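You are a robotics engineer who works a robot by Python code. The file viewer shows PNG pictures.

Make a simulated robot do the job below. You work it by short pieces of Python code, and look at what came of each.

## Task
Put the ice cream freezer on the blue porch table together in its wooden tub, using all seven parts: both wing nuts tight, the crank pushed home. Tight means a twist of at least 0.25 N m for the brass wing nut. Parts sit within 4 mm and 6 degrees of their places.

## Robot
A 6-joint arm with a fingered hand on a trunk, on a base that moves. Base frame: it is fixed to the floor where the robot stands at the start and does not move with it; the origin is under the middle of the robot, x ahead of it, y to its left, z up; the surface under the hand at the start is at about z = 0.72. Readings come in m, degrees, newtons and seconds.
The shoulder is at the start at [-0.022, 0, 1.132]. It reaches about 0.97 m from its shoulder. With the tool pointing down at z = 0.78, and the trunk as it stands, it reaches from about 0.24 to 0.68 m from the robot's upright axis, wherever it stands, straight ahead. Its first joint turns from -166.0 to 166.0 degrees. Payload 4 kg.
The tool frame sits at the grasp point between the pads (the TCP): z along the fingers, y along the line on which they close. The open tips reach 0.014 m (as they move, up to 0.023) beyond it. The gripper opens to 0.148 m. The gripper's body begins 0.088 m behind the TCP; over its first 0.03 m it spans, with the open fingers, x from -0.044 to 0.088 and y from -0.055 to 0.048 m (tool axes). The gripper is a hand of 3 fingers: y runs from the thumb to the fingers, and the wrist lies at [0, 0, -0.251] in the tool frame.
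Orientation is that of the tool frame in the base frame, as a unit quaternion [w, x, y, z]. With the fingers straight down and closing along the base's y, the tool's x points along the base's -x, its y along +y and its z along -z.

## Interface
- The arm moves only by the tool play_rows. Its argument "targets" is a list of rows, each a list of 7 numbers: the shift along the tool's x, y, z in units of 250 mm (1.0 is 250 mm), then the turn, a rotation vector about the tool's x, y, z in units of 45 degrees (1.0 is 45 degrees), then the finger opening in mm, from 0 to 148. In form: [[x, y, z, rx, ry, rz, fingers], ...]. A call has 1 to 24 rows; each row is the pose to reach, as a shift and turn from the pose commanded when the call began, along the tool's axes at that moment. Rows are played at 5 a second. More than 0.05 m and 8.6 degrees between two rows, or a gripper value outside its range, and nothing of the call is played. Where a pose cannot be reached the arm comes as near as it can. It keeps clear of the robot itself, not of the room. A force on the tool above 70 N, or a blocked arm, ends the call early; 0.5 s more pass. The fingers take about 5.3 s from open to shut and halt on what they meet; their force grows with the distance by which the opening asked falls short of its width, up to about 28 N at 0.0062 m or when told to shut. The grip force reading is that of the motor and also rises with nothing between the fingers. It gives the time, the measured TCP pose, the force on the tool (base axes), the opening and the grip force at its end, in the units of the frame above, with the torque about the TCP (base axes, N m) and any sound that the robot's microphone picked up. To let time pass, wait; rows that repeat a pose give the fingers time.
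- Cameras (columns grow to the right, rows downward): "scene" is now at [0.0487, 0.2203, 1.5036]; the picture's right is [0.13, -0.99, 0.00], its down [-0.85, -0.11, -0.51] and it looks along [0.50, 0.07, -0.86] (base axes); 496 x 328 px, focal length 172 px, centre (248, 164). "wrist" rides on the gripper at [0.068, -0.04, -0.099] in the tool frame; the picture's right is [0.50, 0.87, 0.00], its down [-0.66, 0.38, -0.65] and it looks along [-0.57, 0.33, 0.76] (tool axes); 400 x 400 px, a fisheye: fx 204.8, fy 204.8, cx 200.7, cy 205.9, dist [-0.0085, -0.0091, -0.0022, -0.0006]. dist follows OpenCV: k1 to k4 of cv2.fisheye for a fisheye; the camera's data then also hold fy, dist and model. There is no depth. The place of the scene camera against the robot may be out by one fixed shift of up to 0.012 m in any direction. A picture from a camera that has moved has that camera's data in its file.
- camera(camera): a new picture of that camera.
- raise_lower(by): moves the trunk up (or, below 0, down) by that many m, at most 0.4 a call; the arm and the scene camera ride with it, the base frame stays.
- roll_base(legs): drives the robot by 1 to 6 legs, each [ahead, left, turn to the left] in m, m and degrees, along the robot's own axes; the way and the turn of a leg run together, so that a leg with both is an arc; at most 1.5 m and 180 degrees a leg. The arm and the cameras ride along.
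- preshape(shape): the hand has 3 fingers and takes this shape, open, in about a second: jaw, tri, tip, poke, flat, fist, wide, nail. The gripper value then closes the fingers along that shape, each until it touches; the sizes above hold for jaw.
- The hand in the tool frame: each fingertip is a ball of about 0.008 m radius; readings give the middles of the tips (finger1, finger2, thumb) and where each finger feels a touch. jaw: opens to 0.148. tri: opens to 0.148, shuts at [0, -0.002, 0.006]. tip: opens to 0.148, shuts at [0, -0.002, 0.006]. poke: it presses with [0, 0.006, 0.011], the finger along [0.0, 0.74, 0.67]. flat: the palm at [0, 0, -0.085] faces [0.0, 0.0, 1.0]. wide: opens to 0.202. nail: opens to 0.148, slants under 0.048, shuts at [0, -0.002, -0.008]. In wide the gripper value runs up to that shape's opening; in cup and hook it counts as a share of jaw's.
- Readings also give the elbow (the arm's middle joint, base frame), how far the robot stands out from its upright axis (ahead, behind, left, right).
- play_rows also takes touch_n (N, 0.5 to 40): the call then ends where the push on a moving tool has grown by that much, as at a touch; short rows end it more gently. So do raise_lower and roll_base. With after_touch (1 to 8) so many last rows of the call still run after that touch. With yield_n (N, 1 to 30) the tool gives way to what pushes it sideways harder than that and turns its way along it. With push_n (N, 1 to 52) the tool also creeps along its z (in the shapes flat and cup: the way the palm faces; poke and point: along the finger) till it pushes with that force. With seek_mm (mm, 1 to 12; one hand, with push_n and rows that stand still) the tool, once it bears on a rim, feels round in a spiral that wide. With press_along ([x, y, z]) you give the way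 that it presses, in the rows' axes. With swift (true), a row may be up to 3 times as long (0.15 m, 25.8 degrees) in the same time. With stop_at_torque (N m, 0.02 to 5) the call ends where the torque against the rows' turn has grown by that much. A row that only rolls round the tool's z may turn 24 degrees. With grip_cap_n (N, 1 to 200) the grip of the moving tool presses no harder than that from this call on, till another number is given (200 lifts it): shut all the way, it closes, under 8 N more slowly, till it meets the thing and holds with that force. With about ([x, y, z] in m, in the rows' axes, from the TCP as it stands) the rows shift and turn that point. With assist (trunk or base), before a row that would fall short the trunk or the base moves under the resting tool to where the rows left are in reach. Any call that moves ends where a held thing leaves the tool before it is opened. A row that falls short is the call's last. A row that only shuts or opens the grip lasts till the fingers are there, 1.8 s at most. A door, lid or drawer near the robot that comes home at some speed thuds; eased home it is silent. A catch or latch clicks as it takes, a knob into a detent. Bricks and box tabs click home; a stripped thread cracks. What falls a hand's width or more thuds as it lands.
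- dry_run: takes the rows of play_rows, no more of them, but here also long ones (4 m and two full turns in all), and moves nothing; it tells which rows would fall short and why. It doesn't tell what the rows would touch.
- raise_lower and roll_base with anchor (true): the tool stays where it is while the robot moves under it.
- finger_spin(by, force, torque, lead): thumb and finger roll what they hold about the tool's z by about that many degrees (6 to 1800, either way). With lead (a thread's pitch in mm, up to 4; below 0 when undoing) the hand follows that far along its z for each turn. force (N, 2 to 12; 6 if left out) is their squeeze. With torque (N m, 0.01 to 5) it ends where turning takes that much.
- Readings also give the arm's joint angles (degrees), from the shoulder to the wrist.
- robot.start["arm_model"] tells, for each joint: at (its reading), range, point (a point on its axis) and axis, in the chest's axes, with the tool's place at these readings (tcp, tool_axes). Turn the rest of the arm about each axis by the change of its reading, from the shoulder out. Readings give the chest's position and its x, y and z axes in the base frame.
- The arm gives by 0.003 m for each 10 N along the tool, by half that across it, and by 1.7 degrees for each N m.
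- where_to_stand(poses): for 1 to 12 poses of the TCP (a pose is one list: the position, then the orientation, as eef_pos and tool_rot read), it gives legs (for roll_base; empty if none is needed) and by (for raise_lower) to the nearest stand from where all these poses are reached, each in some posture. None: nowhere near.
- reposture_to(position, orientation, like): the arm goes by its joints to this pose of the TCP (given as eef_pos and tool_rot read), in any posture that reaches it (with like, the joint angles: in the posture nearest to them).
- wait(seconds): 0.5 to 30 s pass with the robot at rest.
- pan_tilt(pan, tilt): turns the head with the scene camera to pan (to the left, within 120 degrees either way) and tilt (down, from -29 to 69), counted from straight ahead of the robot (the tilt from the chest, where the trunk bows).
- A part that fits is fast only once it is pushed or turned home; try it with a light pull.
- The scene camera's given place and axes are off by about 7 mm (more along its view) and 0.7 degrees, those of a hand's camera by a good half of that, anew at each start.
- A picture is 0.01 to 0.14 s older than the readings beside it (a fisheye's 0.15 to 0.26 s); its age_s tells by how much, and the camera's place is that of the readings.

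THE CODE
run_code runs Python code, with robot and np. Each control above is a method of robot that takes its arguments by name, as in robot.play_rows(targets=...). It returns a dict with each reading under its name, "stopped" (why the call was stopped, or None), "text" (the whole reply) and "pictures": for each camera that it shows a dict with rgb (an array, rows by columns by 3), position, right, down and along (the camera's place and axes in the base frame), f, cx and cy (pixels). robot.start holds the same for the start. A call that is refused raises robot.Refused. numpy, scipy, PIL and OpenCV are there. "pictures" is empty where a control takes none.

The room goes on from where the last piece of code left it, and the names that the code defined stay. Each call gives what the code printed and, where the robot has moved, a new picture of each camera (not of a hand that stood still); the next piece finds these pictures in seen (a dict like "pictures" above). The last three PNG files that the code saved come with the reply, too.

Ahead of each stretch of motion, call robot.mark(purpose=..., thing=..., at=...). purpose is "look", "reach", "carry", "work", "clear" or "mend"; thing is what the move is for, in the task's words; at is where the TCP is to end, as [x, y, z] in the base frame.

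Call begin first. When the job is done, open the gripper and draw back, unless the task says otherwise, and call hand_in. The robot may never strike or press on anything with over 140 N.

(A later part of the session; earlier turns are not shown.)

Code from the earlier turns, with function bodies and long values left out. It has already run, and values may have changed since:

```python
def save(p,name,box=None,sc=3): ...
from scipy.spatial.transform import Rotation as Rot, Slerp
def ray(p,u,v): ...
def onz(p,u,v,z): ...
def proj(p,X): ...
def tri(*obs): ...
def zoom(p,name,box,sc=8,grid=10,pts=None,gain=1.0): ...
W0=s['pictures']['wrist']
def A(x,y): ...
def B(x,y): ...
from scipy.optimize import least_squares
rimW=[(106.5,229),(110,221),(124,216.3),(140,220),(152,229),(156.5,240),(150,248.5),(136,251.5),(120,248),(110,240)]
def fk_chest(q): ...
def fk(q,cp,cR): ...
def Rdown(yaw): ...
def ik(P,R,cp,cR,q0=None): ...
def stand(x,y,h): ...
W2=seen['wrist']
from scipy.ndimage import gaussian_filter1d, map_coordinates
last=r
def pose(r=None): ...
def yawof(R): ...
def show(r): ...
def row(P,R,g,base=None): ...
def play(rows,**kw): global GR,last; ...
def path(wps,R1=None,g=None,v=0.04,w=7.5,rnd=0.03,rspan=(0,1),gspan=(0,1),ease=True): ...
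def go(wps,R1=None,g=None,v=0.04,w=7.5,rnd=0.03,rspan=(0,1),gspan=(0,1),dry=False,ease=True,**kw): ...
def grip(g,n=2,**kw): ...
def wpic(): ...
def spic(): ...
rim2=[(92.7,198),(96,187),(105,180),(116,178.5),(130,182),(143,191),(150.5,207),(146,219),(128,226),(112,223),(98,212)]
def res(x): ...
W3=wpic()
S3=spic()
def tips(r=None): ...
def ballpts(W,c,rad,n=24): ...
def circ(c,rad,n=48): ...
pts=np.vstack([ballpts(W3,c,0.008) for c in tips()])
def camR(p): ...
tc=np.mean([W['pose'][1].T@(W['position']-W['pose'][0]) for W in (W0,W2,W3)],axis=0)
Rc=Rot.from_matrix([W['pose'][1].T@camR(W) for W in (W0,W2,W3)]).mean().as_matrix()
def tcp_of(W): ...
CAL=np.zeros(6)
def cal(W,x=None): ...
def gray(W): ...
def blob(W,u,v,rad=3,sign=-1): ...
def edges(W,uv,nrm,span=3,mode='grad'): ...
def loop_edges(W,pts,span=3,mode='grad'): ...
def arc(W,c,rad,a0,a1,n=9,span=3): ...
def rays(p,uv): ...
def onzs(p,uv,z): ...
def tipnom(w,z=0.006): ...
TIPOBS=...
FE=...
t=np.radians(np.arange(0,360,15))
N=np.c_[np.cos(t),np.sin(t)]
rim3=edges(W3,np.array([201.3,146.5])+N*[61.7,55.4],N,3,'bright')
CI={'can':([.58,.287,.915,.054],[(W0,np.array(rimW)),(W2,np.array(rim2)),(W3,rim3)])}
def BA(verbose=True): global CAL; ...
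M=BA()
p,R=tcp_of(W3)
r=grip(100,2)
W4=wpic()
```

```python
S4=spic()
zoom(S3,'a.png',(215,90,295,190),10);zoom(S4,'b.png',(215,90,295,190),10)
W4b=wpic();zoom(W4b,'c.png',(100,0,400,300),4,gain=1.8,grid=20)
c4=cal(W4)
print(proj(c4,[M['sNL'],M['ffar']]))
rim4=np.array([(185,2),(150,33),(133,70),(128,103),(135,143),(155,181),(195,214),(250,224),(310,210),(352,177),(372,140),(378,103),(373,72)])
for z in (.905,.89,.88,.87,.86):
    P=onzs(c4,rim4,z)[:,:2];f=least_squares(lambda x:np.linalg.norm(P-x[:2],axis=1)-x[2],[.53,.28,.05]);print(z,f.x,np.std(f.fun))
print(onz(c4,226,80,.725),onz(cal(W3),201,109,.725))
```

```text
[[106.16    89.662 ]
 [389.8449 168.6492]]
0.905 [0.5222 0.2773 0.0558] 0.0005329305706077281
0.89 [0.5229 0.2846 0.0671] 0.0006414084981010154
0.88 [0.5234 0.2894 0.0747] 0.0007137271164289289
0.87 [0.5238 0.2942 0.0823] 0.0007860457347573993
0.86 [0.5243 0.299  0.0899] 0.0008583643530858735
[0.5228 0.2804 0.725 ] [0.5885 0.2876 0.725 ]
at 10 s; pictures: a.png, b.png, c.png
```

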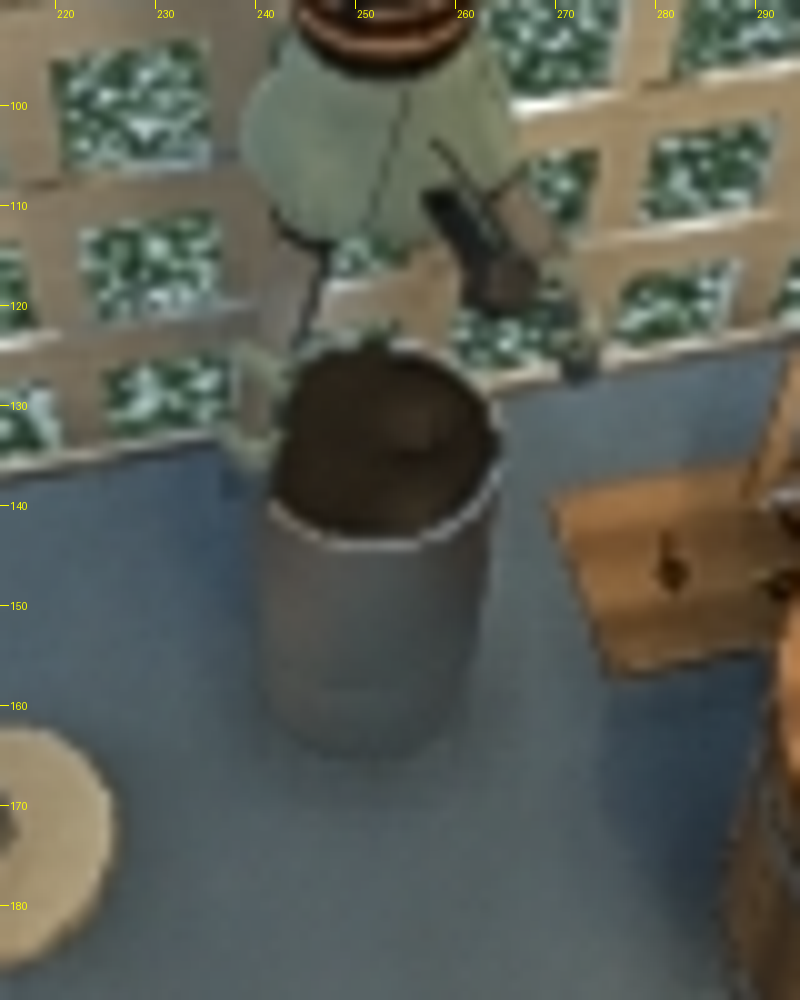

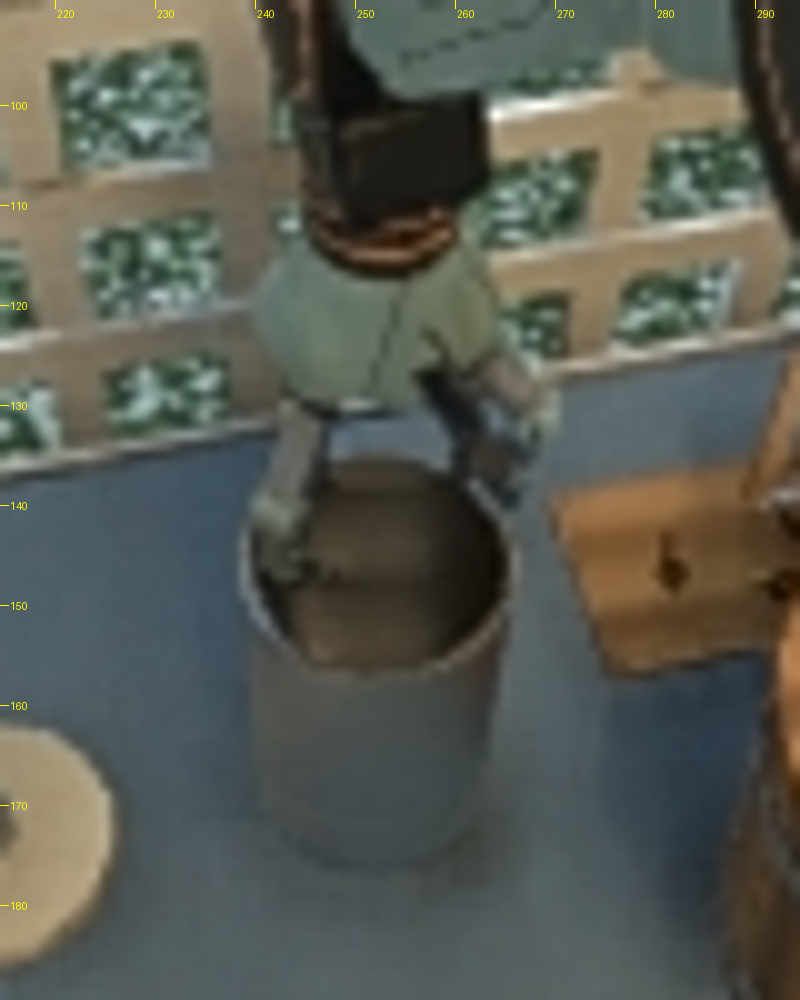

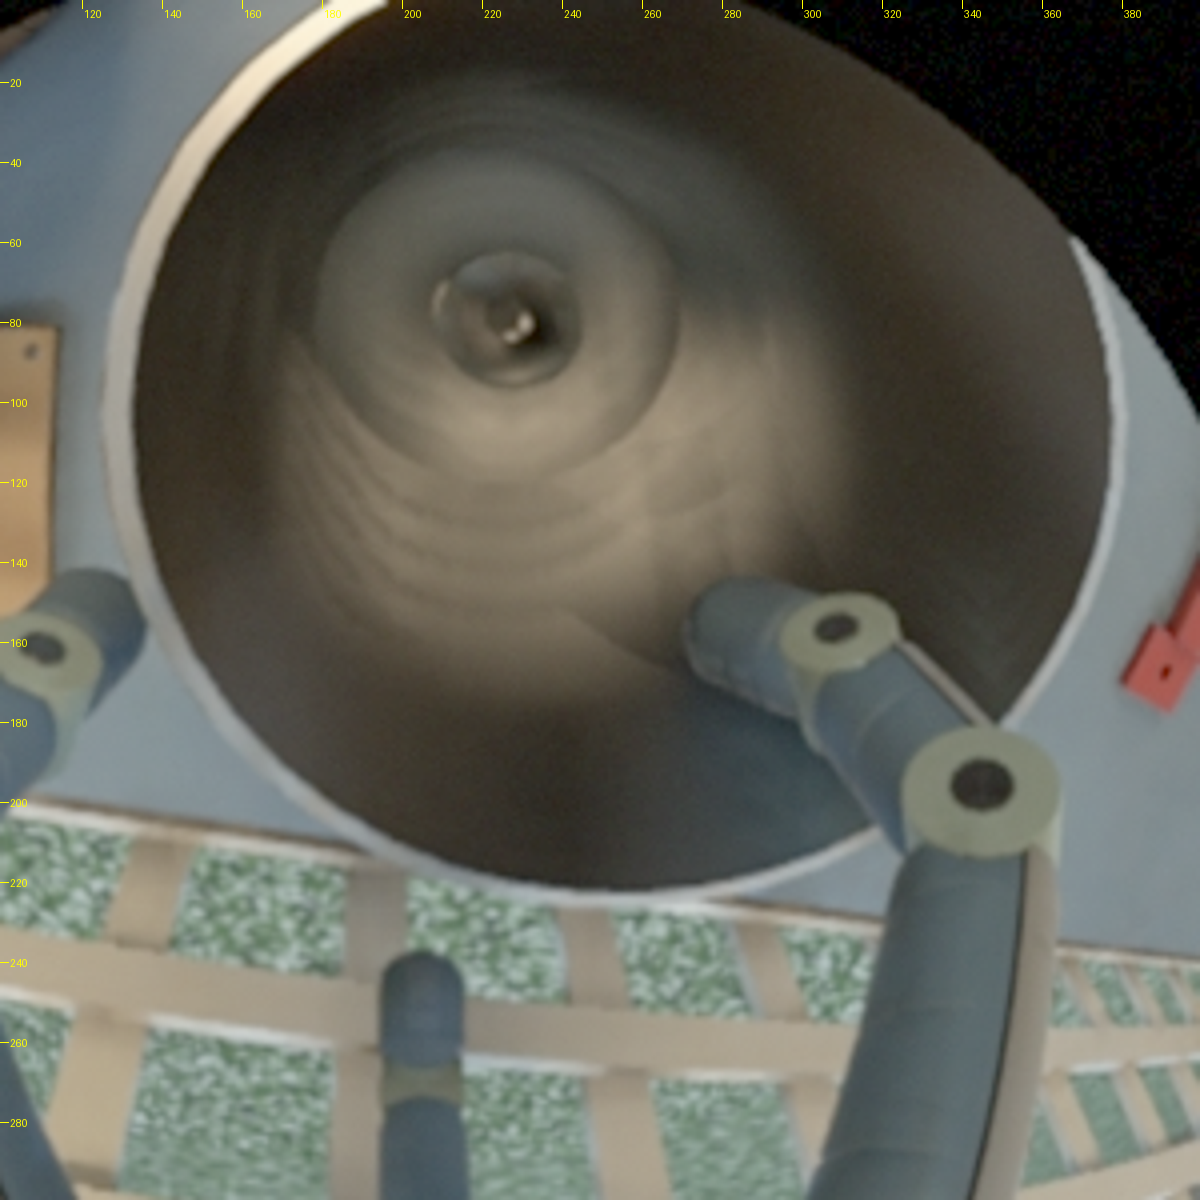

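```python
robot.mark(purpose="mend",thing="can",at=[0.522,0.278,0.94])
p,_=pose()
go([[p[0],p[1],0.94]],Rdown(0),v=0.015)
go([[0.522,0.278,0.945]],Rdown(0),g=148,v=0.012,gspan=(0,.01))
W5=wpic();zoom(cal(W5),'a.png',(0,0,400,400),3,grid=20,pts=np.vstack([ballpts(W5,c,0.0085) for c in tips()]+[circ([.5222,.2775,.905],M['can'][3])]))
zoom(W4,'b.png',(0,70,130,180),9,gain=1.4);zoom(W5,'c.png',(0,70,170,220),8,gain=1.4)
```

```text
t 11.9 p [0.5859 0.2853 0.9418] ypr [0.11 0.   0.  ] F [-0.3, -0.8, -0.5] T [-0.02, 0.0, -0.01] w 0.0988 gf 0.0 q [-25.0, 38.3, 0.0, 82.6, -3.8, 52.7, -62.8] {'stopped': None, "joints allow a turn about the tool's z of": [230.0, -110.0]}
t 13.9 p [0.522  0.2797 0.9438] ypr [ 0.11 -0.11 -0.  ] F [-0.2, -0.5, -0.4] T [-0.04, 0.01, 0.0] w 0.148 gf 0.0 q [-27.4, 30.4, 0.0, 97.6, -4.6, 45.7, -59.6] {'stopped': None, "joints allow a turn about the tool's z of": [230.0, -110.0]}
at 14 s; pictures: scene, wrist, a.png, b.png, c.png
```

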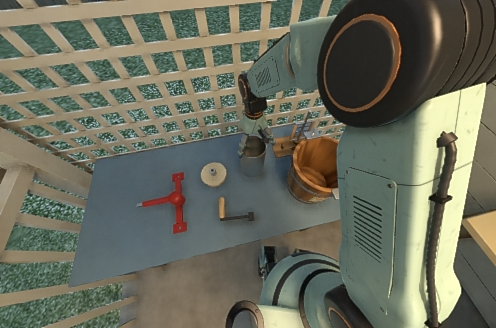

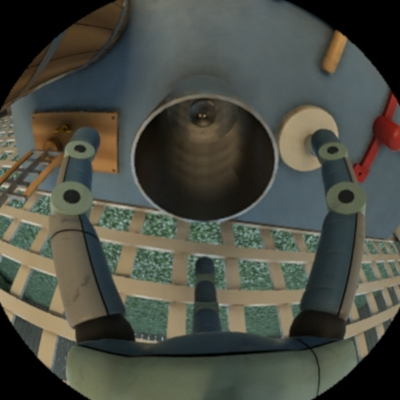

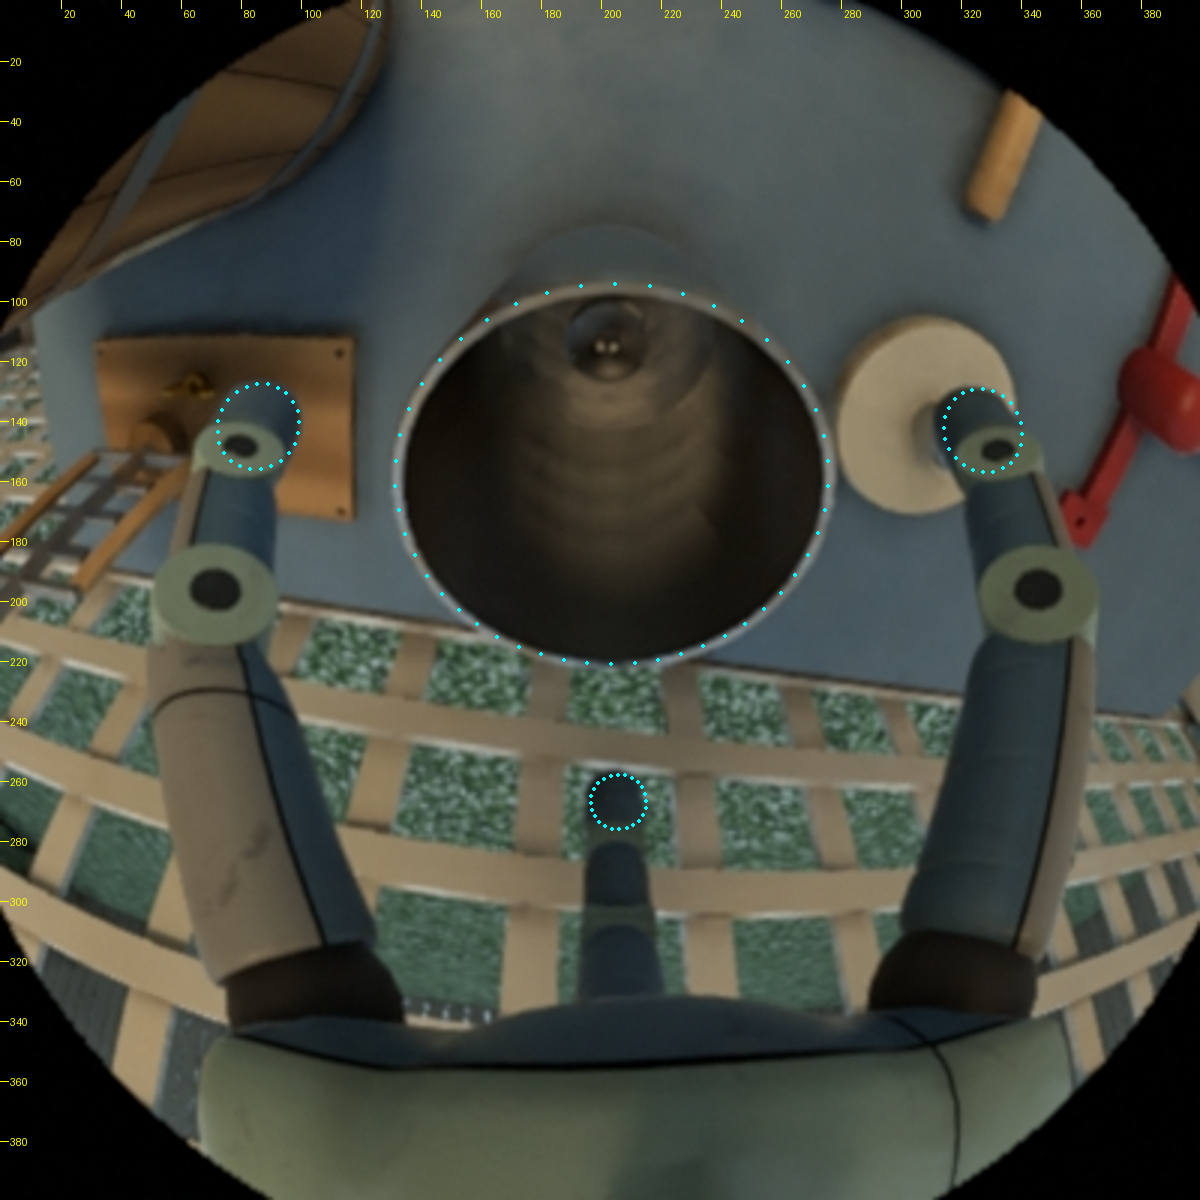

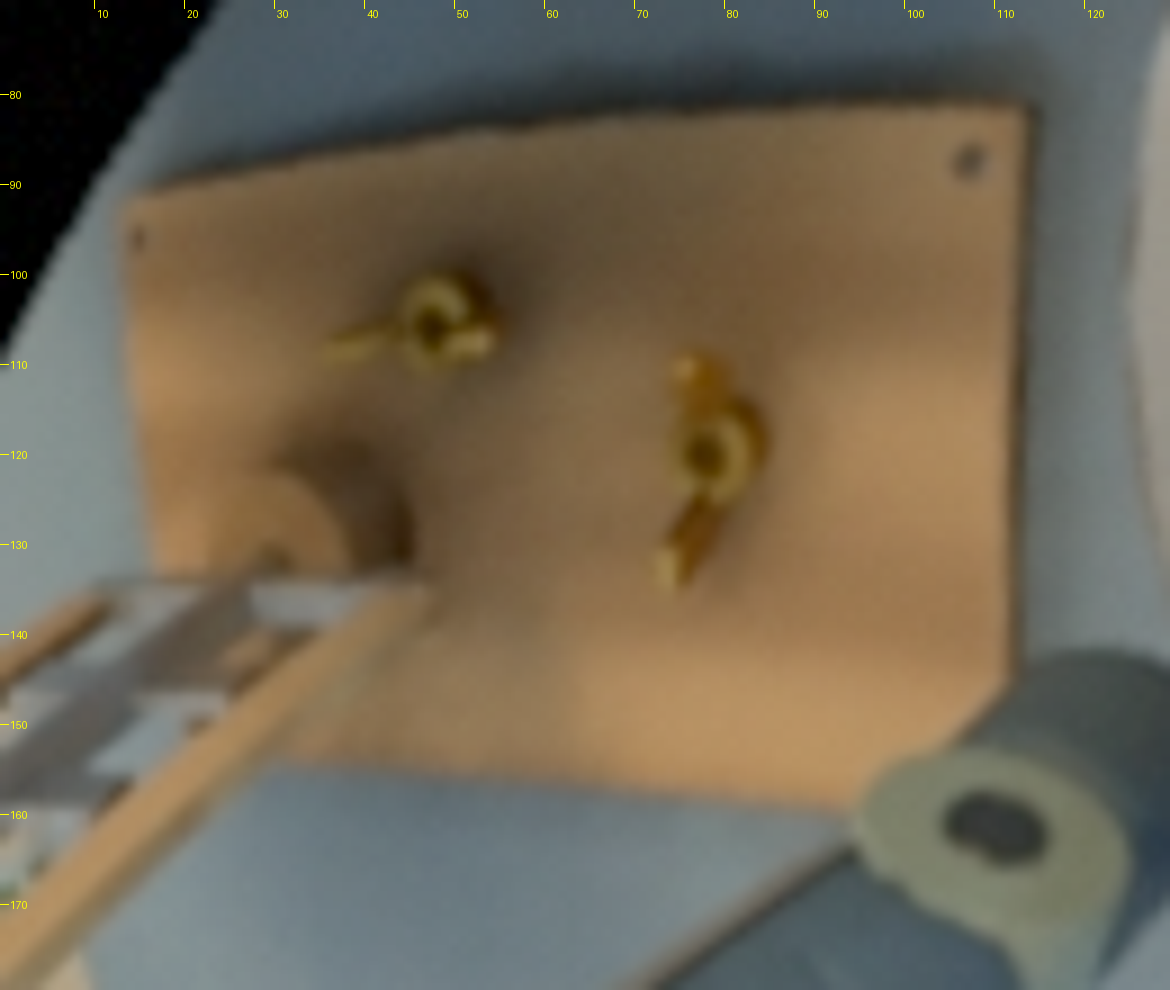

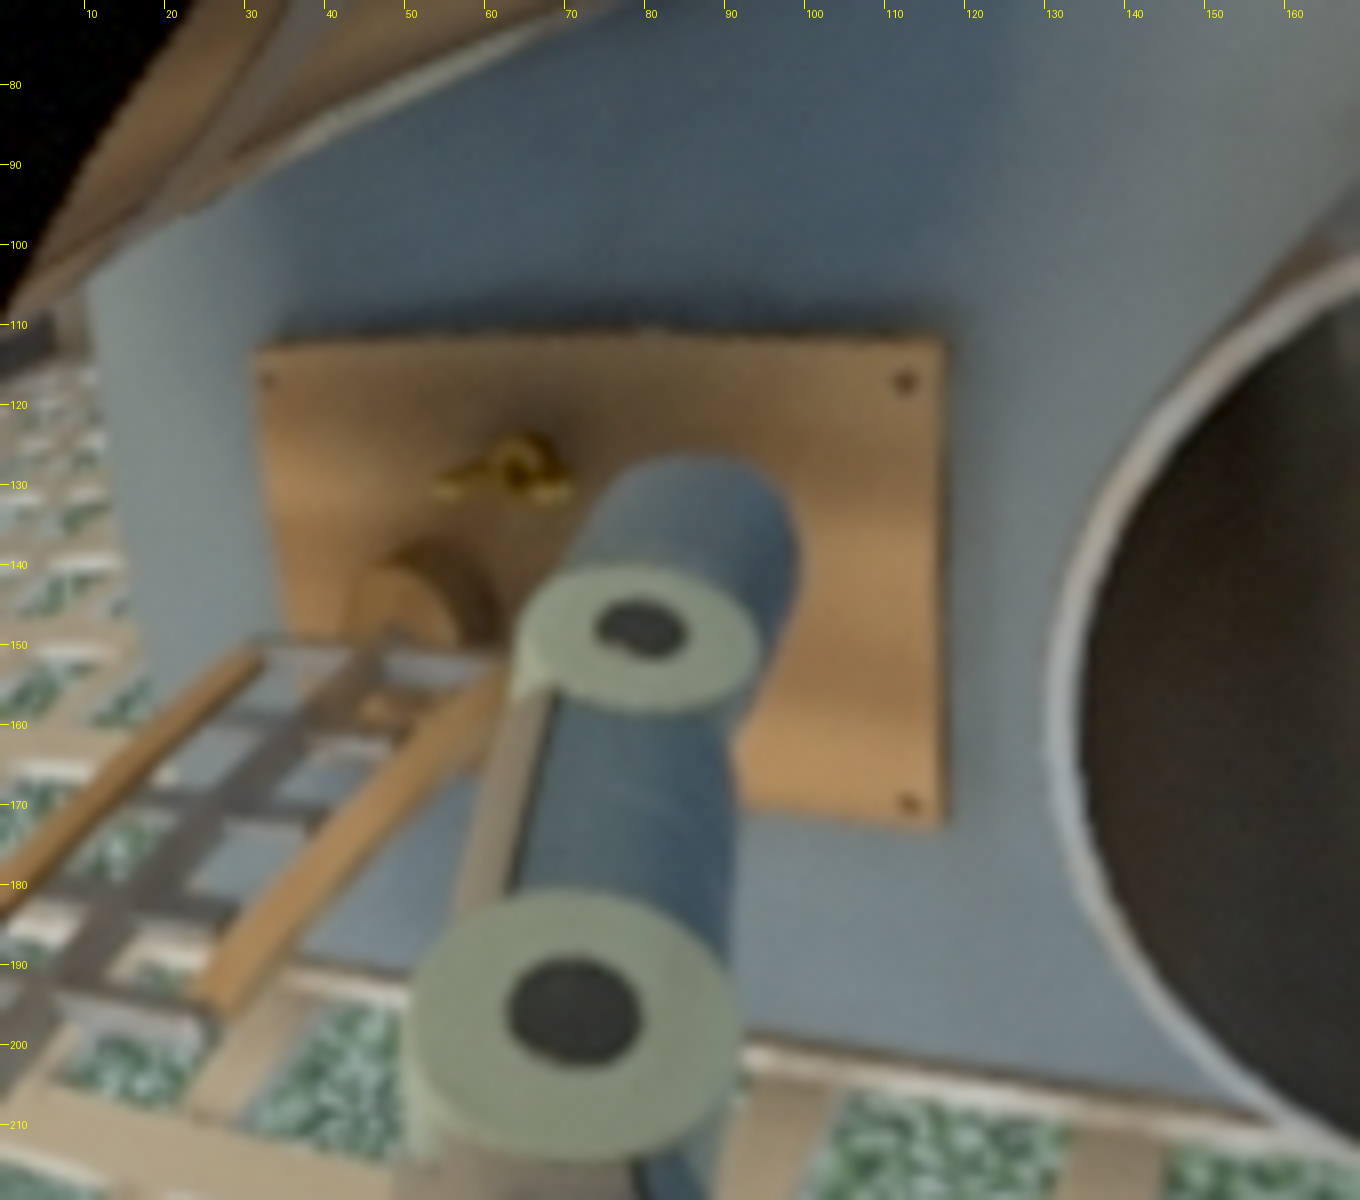

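```python
def addf(k,W,u,v,rad=0): FE.setdefault(k,[]).append((W,*(blob(W,u,v,rad) if rad else (u,v))))
addf('sNL',W4,107,87.5,2);addf('sNL',W5,112.5,117.3,2);addf('sFL',W5,113,170,1.6);addf('ffar',W4,390.8,167.5,2);addf('ffar',W5,359.5,173.5,2)
addf('sNR',W3,44.3,85,1.5);addf('sNR',W4,15,95.8,1.5);addf('sNR',W5,33,117)
addf('nutB',W3,76.2,93.6,2);addf('nutB',W4,47.6,106,2);addf('nutB',W5,64.2,128.5,1.6)
addf('nutA',W3,101.6,105.5,2);addf('nutA',W4,77.9,120.2,2)
CI['can2']=([.522,.2775,.905,.0558],[(W4,rim4),(W5,loop_edges(cal(W5),circ([.5222,.2775,.905],.0558,24),3,'bright'))])
M=BA()
c=M['can2']
robot.mark(purpose="reach",thing="can",at=[c[0],c[1],0.888])
r=go([[c[0],c[1],0.888]],Rdown(0),v=0.012,touch_n=3)
W6=wpic()
```

```text
cal mm [-3.9376 -0.8674  2.2594] deg [0.6375 0.2465 0.1793] sd [0.3832 0.5254 0.3809] [0.1227 0.1138 0.1236] tipr 0.008553520976342828 tip rms 0.16580077860575118
lid [0.4601 0.4613 0.7633] 0.36
ffar [0.4276 0.6334 0.7247] 0.37
fnear [0.1973 0.5508 0.7321] 0.1
sNL [0.5968 0.1506 0.721 ] 0.5
sFL [0.7027 0.1825 0.7114] 0.17
sNR [ 0.6592 -0.0289  0.7159] 0.3
nutB [0.6515 0.064  0.7254] 0.34
nutA [0.6597 0.12   0.716 ] 0.26
can [0.5873 0.2858 0.9034 0.0564] 0.31
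can2 [0.5224 0.2778 0.9054 0.0558] 0.53
t 16.7 p [0.5226 0.2766 0.8874] ypr [0. 0. 0.] F [-0.8, -0.2, 0.2] T [0.02, 0.0, 0.0] w 0.148 gf 0.0 q [-26.8, 35.9, 0.0, 98.7, -5.2, 39.1, -59.3] {'stopped': None, "joints allow a turn about the tool's z of": [230.0, -110.0]}
at 17 s; pictures: scene, wrist
```

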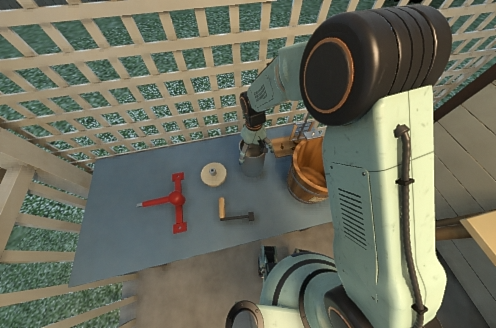

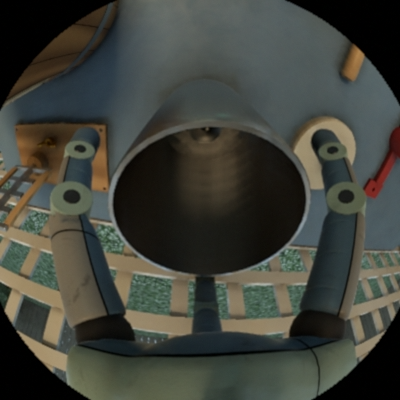

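```python
r=grip(100,2,grip_cap_n=18);print(r['text'])
W7=wpic();zoom(cal(W7),'a.png',(0,0,400,400),3,grid=20,pts=np.vstack([ballpts(W7,c_,0.0085) for c_ in tips()]+[circ(c[:3],c[3])]))
```

```text
t 18.4 p [0.5227 0.2767 0.8878] ypr [0.11 0.   0.  ] F [-0.6, 2.1, 0.9] T [-0.03, -0.01, -0.05] w 0.1089 gf 18.1 q [-26.8, 35.9, 0.0, 98.7, -5.2, 39.1, -59.4] {'stopped': None, 'mean force': [-0.2, 0.6, 0.19], 'touch': [[0.0495, 0.0278, 0.0064], [-0.0484, 0.0276, 0.0066], [0.0001, -0.0572, 0.0062]], "joints allow a turn about the tool's z of": [230.0, -110.0]}
t: 18.4
eef_pos: [0.5227, 0.2767, 0.8878]
tool_rot: [0.0, -0.001, 1.0, 0.0]
wrist_force: [-0.6, 2.1, 0.9]
mean force: [-0.2, 0.6, 0.19]
ft_torque: [-0.03, -0.01, -0.05]
grip_width: 0.1089
grip_force: 18.1
shape: jaw
fingertips: [[0.0539, 0.0311, 0.0056], [-0.0531, 0.03, 0.0059], [0.0001, -0.0621, 0.0079]]
touch: [[0.0495, 0.0278, 0.0064], [-0.0484, 0.0276, 0.0066], [0.0001, -0.0572, 0.0062]]
joint angles: [-26.8, 35.9, 0.0, 98.7, -5.2, 39.1, -59.4]
elbow: [0.3085, 0.1558, 1.3811]
joints allow a turn about the tool's z of: [230.0, -110.0]
trunk travel left (down, up): [-0.281, 0.036]
robot x, y, heading: [0.0723, 0.0383, 0.2]
stands out: [0.525, 0.273, 0.335, 0.26]
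chest position: [0.0219, 0.0404, 1.1355]
chest axes: [[0.9921, 0.001, -0.1252], [-0.001, 1.0, -0.0002], [0.1252, 0.0003, 0.9921]]
head pan, tilt: [5.0, 62.0]
at 18 s; pictures: scene, wrist, a.png
```

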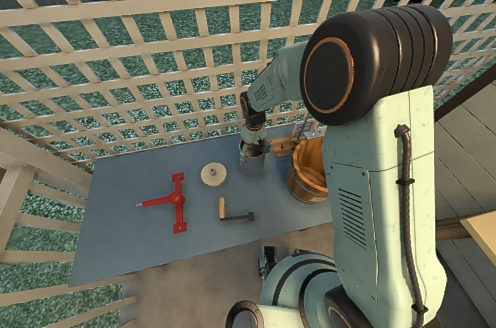

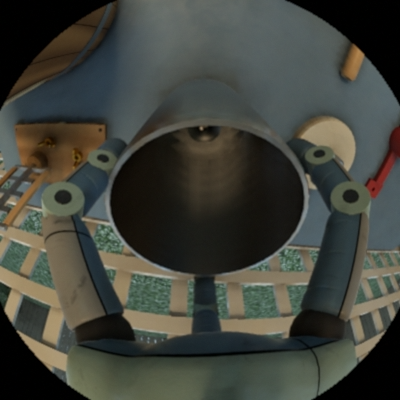

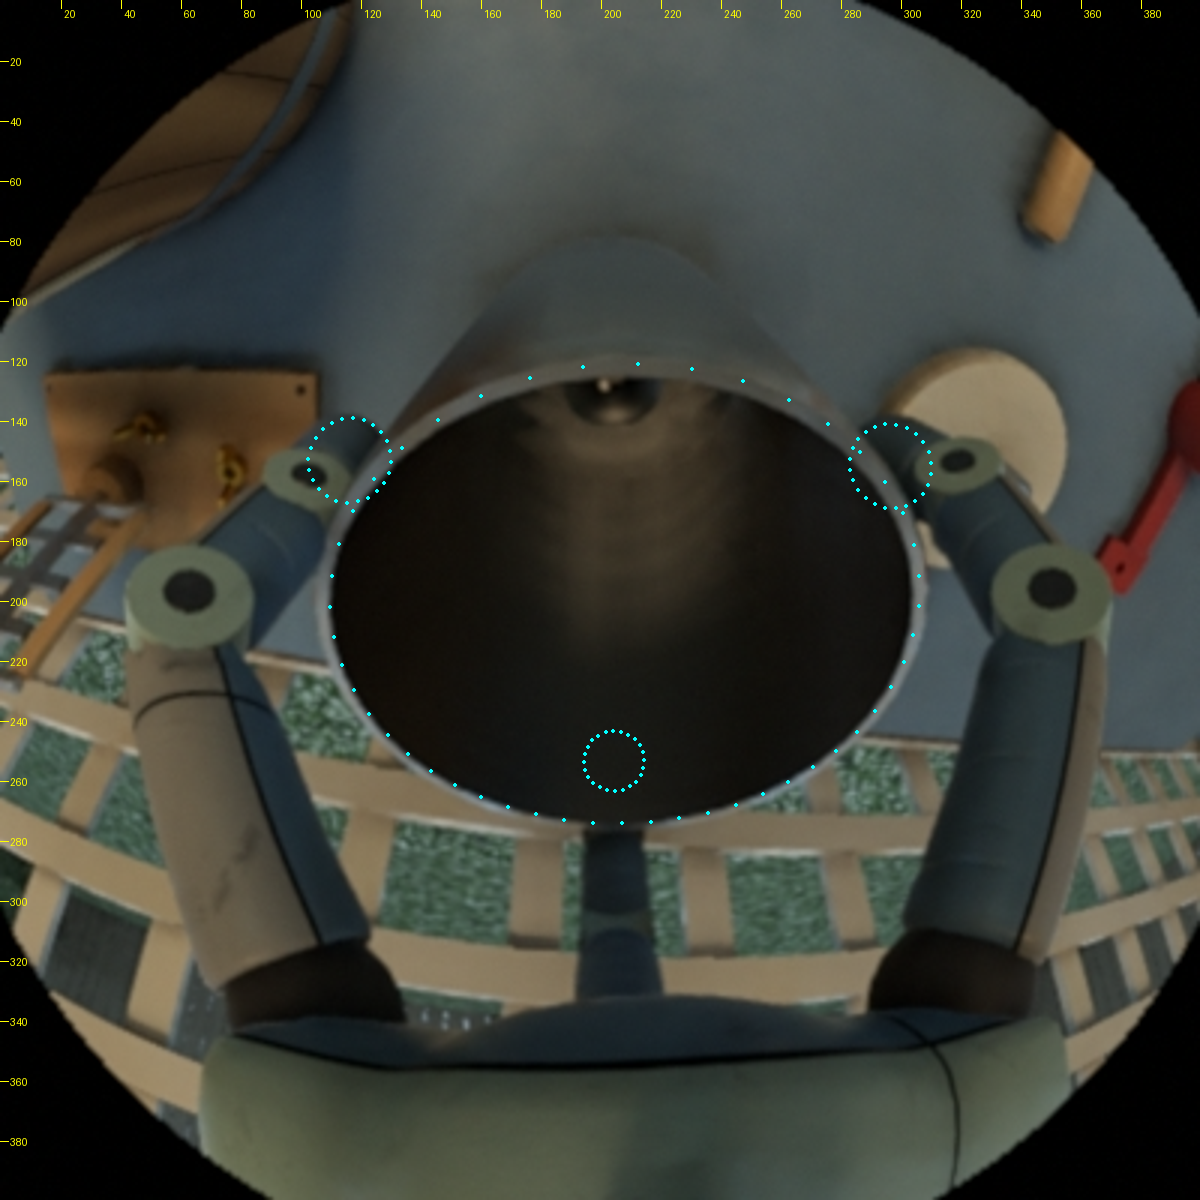

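```python
robot.mark(purpose="carry",thing="can",at=[0.45,0.0,0.91])
r=go([[0.5227,0.2767,0.95],[0.512,0.215,1.165],[0.48,0.085,1.165]],Rdown(0),v=0.03,rnd=0.02)
W8=wpic();zoom(cal(W8),'a.png',(0,0,400,400),3,grid=20)
```

```text
t 22.3 p [0.4796 0.0858 1.1648] ypr [-0.46  0.    0.11] F [-0.6, -1.0, -4.3] T [0.02, 0.0, 0.01] w 0.1089 gf 17.9 q [-6.5, 1.3, 0.0, 101.4, -0.8, 70.1, -82.8] {'stopped': None, 'touch': [[0.0498, 0.0278, 0.006], [-0.0487, 0.0283, 0.0061], [0.0002, -0.0576, 0.0062]], "joints allow a turn about the tool's z of": [250.0, -90.0]}
at 22 s; pictures: scene, wrist, a.png
```

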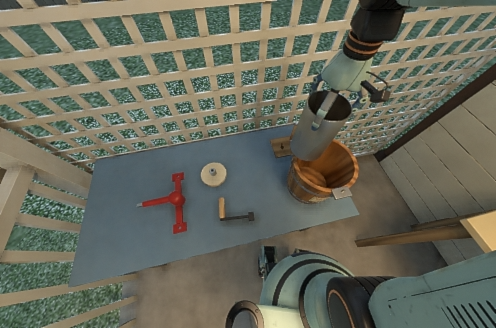

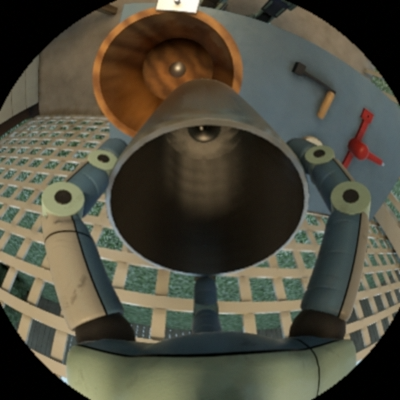

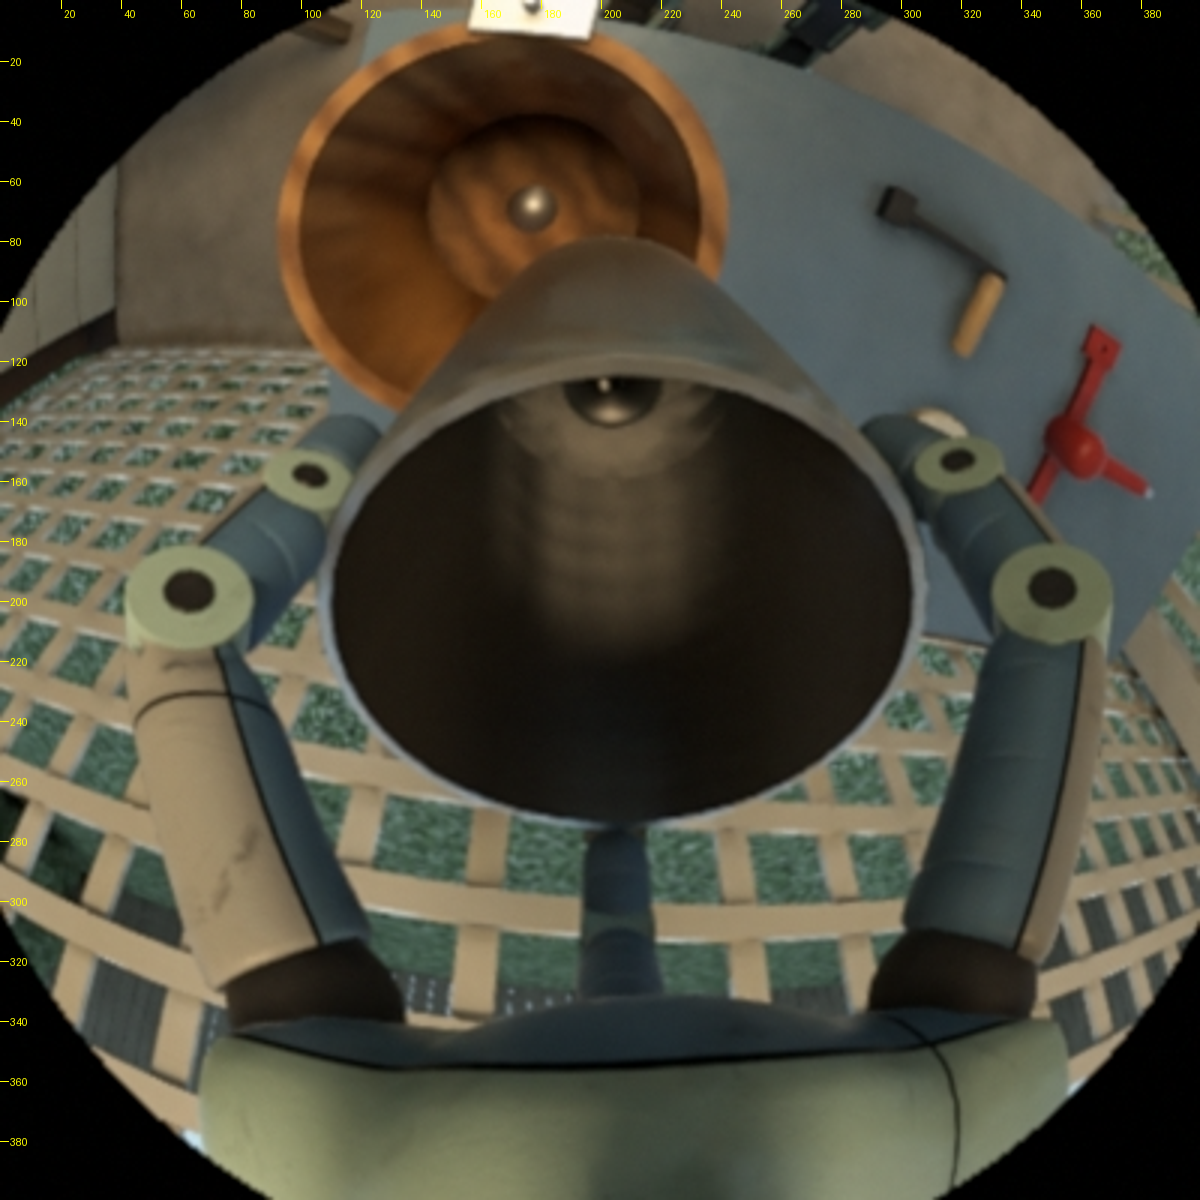

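```python
c8=cal(W8)
print('pivot',onz(c8,177,68.5,.735))
def fitc(P):
    f=least_squares(lambda x:np.linalg.norm(P[:,:2]-x[:2],axis=1)-x[2],list(P[:,:2].mean(0))+[.05],loss='soft_l1',f_scale=.0005);return f.x,round(np.std(f.fun),5)
out8=np.array([(93,85),(97,55),(112,30),(140,12),(215,17),(232,38),(242,70),(100,108),(120,131)])
for z in (.94,.95,.96): print(z,fitc(onzs(c8,out8,z)))
x=fitc(onzs(c8,out8,.95))[0]
E=loop_edges(c8,circ([x[0],x[1],.95],x[2],72),2.5)
keep=~(((E[:,0]>125)&(E[:,1]>88))|((E[:,0]>150)&(E[:,0]<203)&(E[:,1]<20)))
E8=E[keep]
pts=circ([x[0],x[1],.95],x[2],72)
E0=loop_edges(cal(W0),pts,2.5);E0=E0[(E0[:,0]>25)&(E0[:,1]<180)&(E0[:,1]>85)]
E2=loop_edges(cal(W2),pts,2.5);E2=E2[(E2[:,0]>25)&(E2[:,1]<150)&(E2[:,1]>75)]
CI['tub']=([x[0],x[1],.95,x[2]],[(W8,E8),(W0,E0),(W2,E2)])
addf('fnear',W8,367.3,116,1.5)
addf('sNL',W7,99.8,129.6,2);addf('ffar',W7,373,189,2);addf('nutA',W7,77,157,2)
M=BA()
pts=circ(M['tub'][:3],M['tub'][3],72)
zoom(cal(W8),'a.png',(80,0,260,150),7,pts=np.vstack([pts,circ([*M['tub'][:2],.735],.02,12)]))
zoom(cal(W2),'b.png',(0,20,120,180),7,pts=pts)
zoom(cal(W0),'c.png',(0,50,120,220),7,pts=pts)
print('pivot',onz(cal(W8),177,68.5,.735),'stud',onz(cal(W8),177,2,.96))
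```

```text
pivot [0.4518 0.0042 0.735 ]
0.94 (array([0.4563, 0.0059, 0.119 ]), np.float64(0.00141))
0.95 (array([0.4549, 0.0071, 0.1153]), np.float64(0.00137))
0.96 (array([0.4536, 0.0083, 0.1116]), np.float64(0.00132))
cal mm [-3.9523 -1.1787  2.2827] deg [0.5279 0.2339 0.2512] sd [0.3714 0.4875 0.3793] [0.1019 0.1108 0.1065] tipr 0.008593751562517274 tip rms 0.13117967997264401
lid [0.4606 0.4615 0.7636] 0.36
ffar [0.4283 0.6336 0.7252] 0.35
fnear [0.1994 0.5486 0.7375] 0.65
sNL [0.5963 0.1509 0.7223] 0.51
sFL [0.7027 0.1827 0.7117] 0.16
sNR [ 0.659  -0.0285  0.7157] 0.32
nutB [0.6514 0.0644 0.7254] 0.36
nutA [0.6549 0.1245 0.7269] 0.48
can [0.5873 0.2858 0.9038 0.0563] 0.31
can2 [0.5225 0.2778 0.9053 0.0558] 0.53
tub [0.455  0.0062 0.946  0.1169] 0.23
pivot [0.4523 0.0048 0.735 ] stud [ 0.3413 -0.0307  0.96  ]
at 22 s; pictures: a.png, b.png, c.png
```

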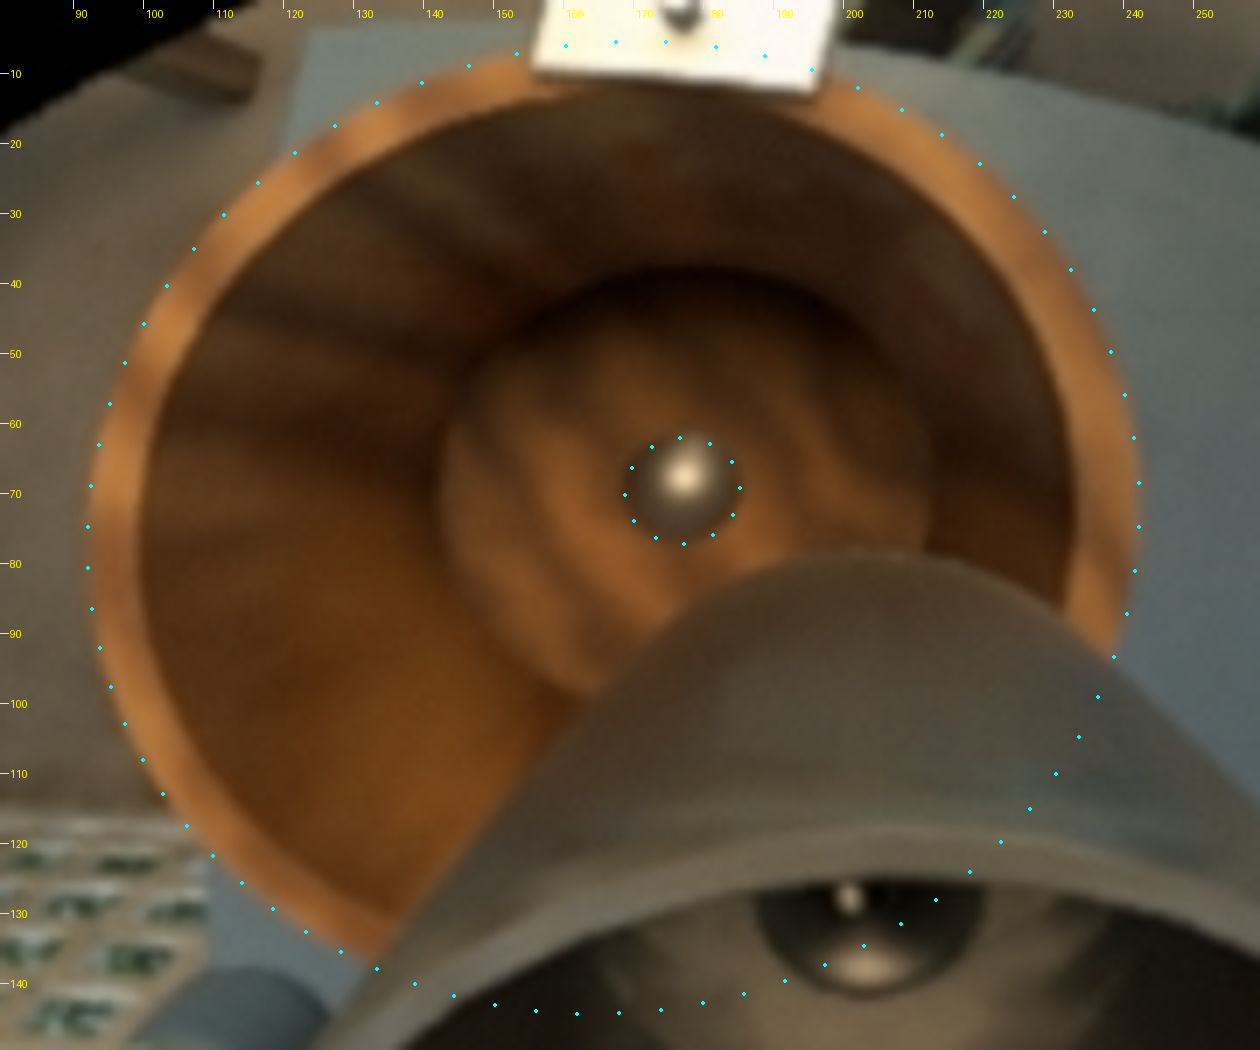

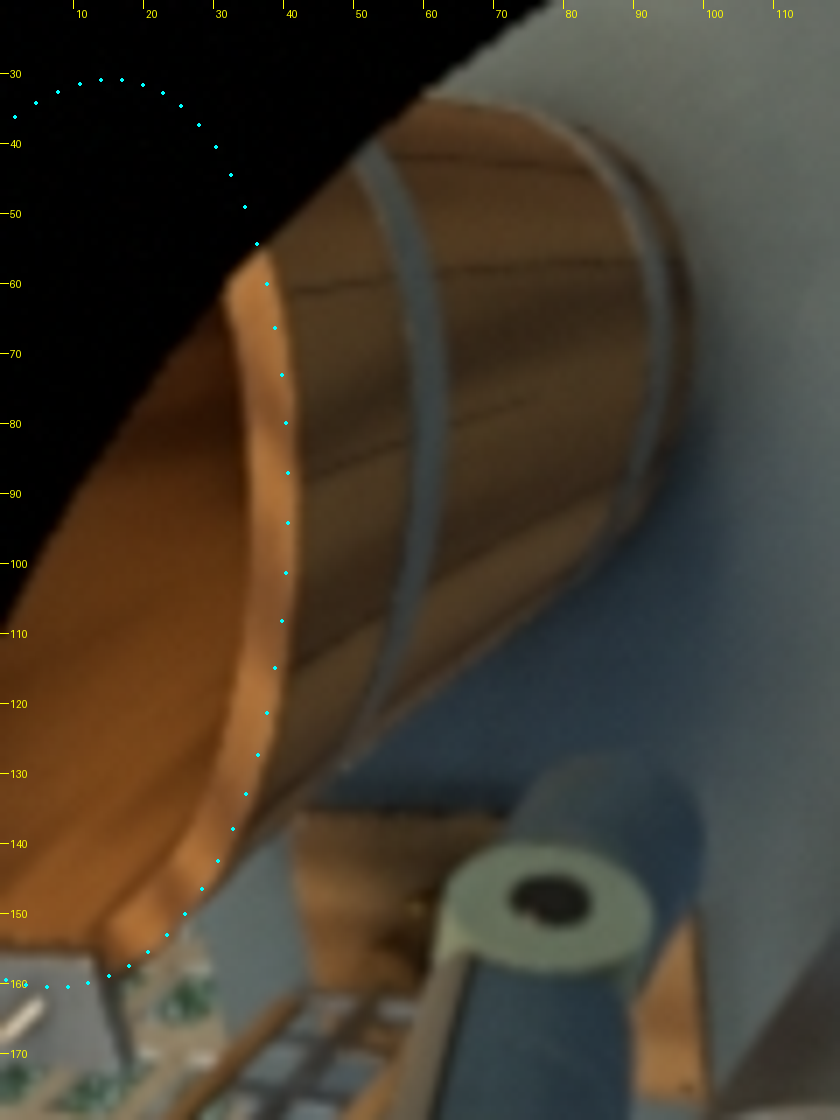

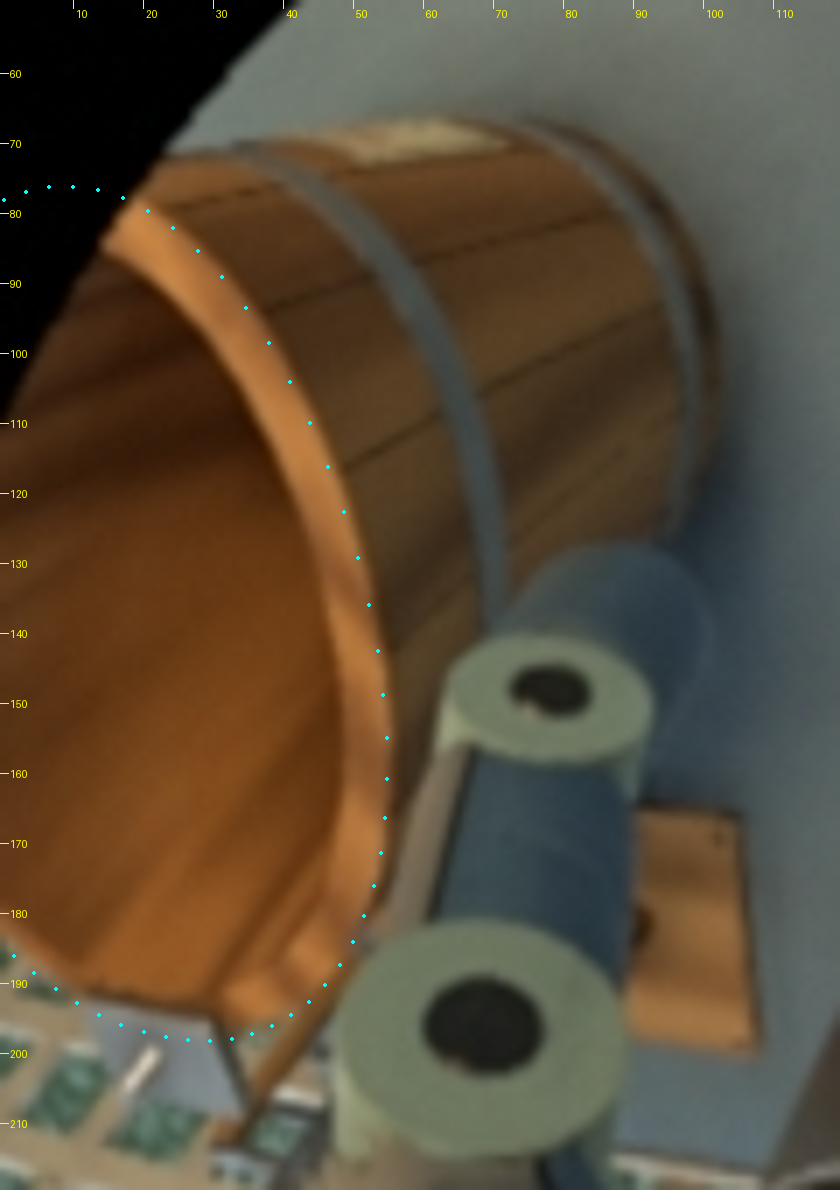

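```python
T=M['tub'][:2].copy()
r=go([[T[0],T[1],1.16],[T[0],T[1],0.95]],Rdown(0),v=0.025,rnd=0.015)
W9=wpic();zoom(cal(W9),'a.png',(0,0,400,400),3,grid=20,pts=np.vstack([pts,circ(M['tub'][:3],.104,72)]))
print(tcp_of(W9)[0],yawof(tcp_of(W9)[1]))
```

```text
t 25.5 p [0.4553 0.0042 0.949 ] ypr [ 0.11 -0.11 -0.11] F [0.5, -0.2, -5.2] T [-0.03, 0.03, 0.02] w 0.1089 gf 17.9 q [5.2, 15.3, 0.0, 123.3, 0.9, 34.2, -95.9] {'stopped': None, 'touch': [[0.05, 0.028, 0.006], [-0.0486, 0.0281, 0.0063], [0.0003, -0.0573, 0.0061]], "joints allow a turn about the tool's z of": [270.0, -70.0]}
[0.4539 0.004  0.949 ] [ 0.02 -0.   -0.09]
at 25 s; pictures: scene, wrist, a.png
```

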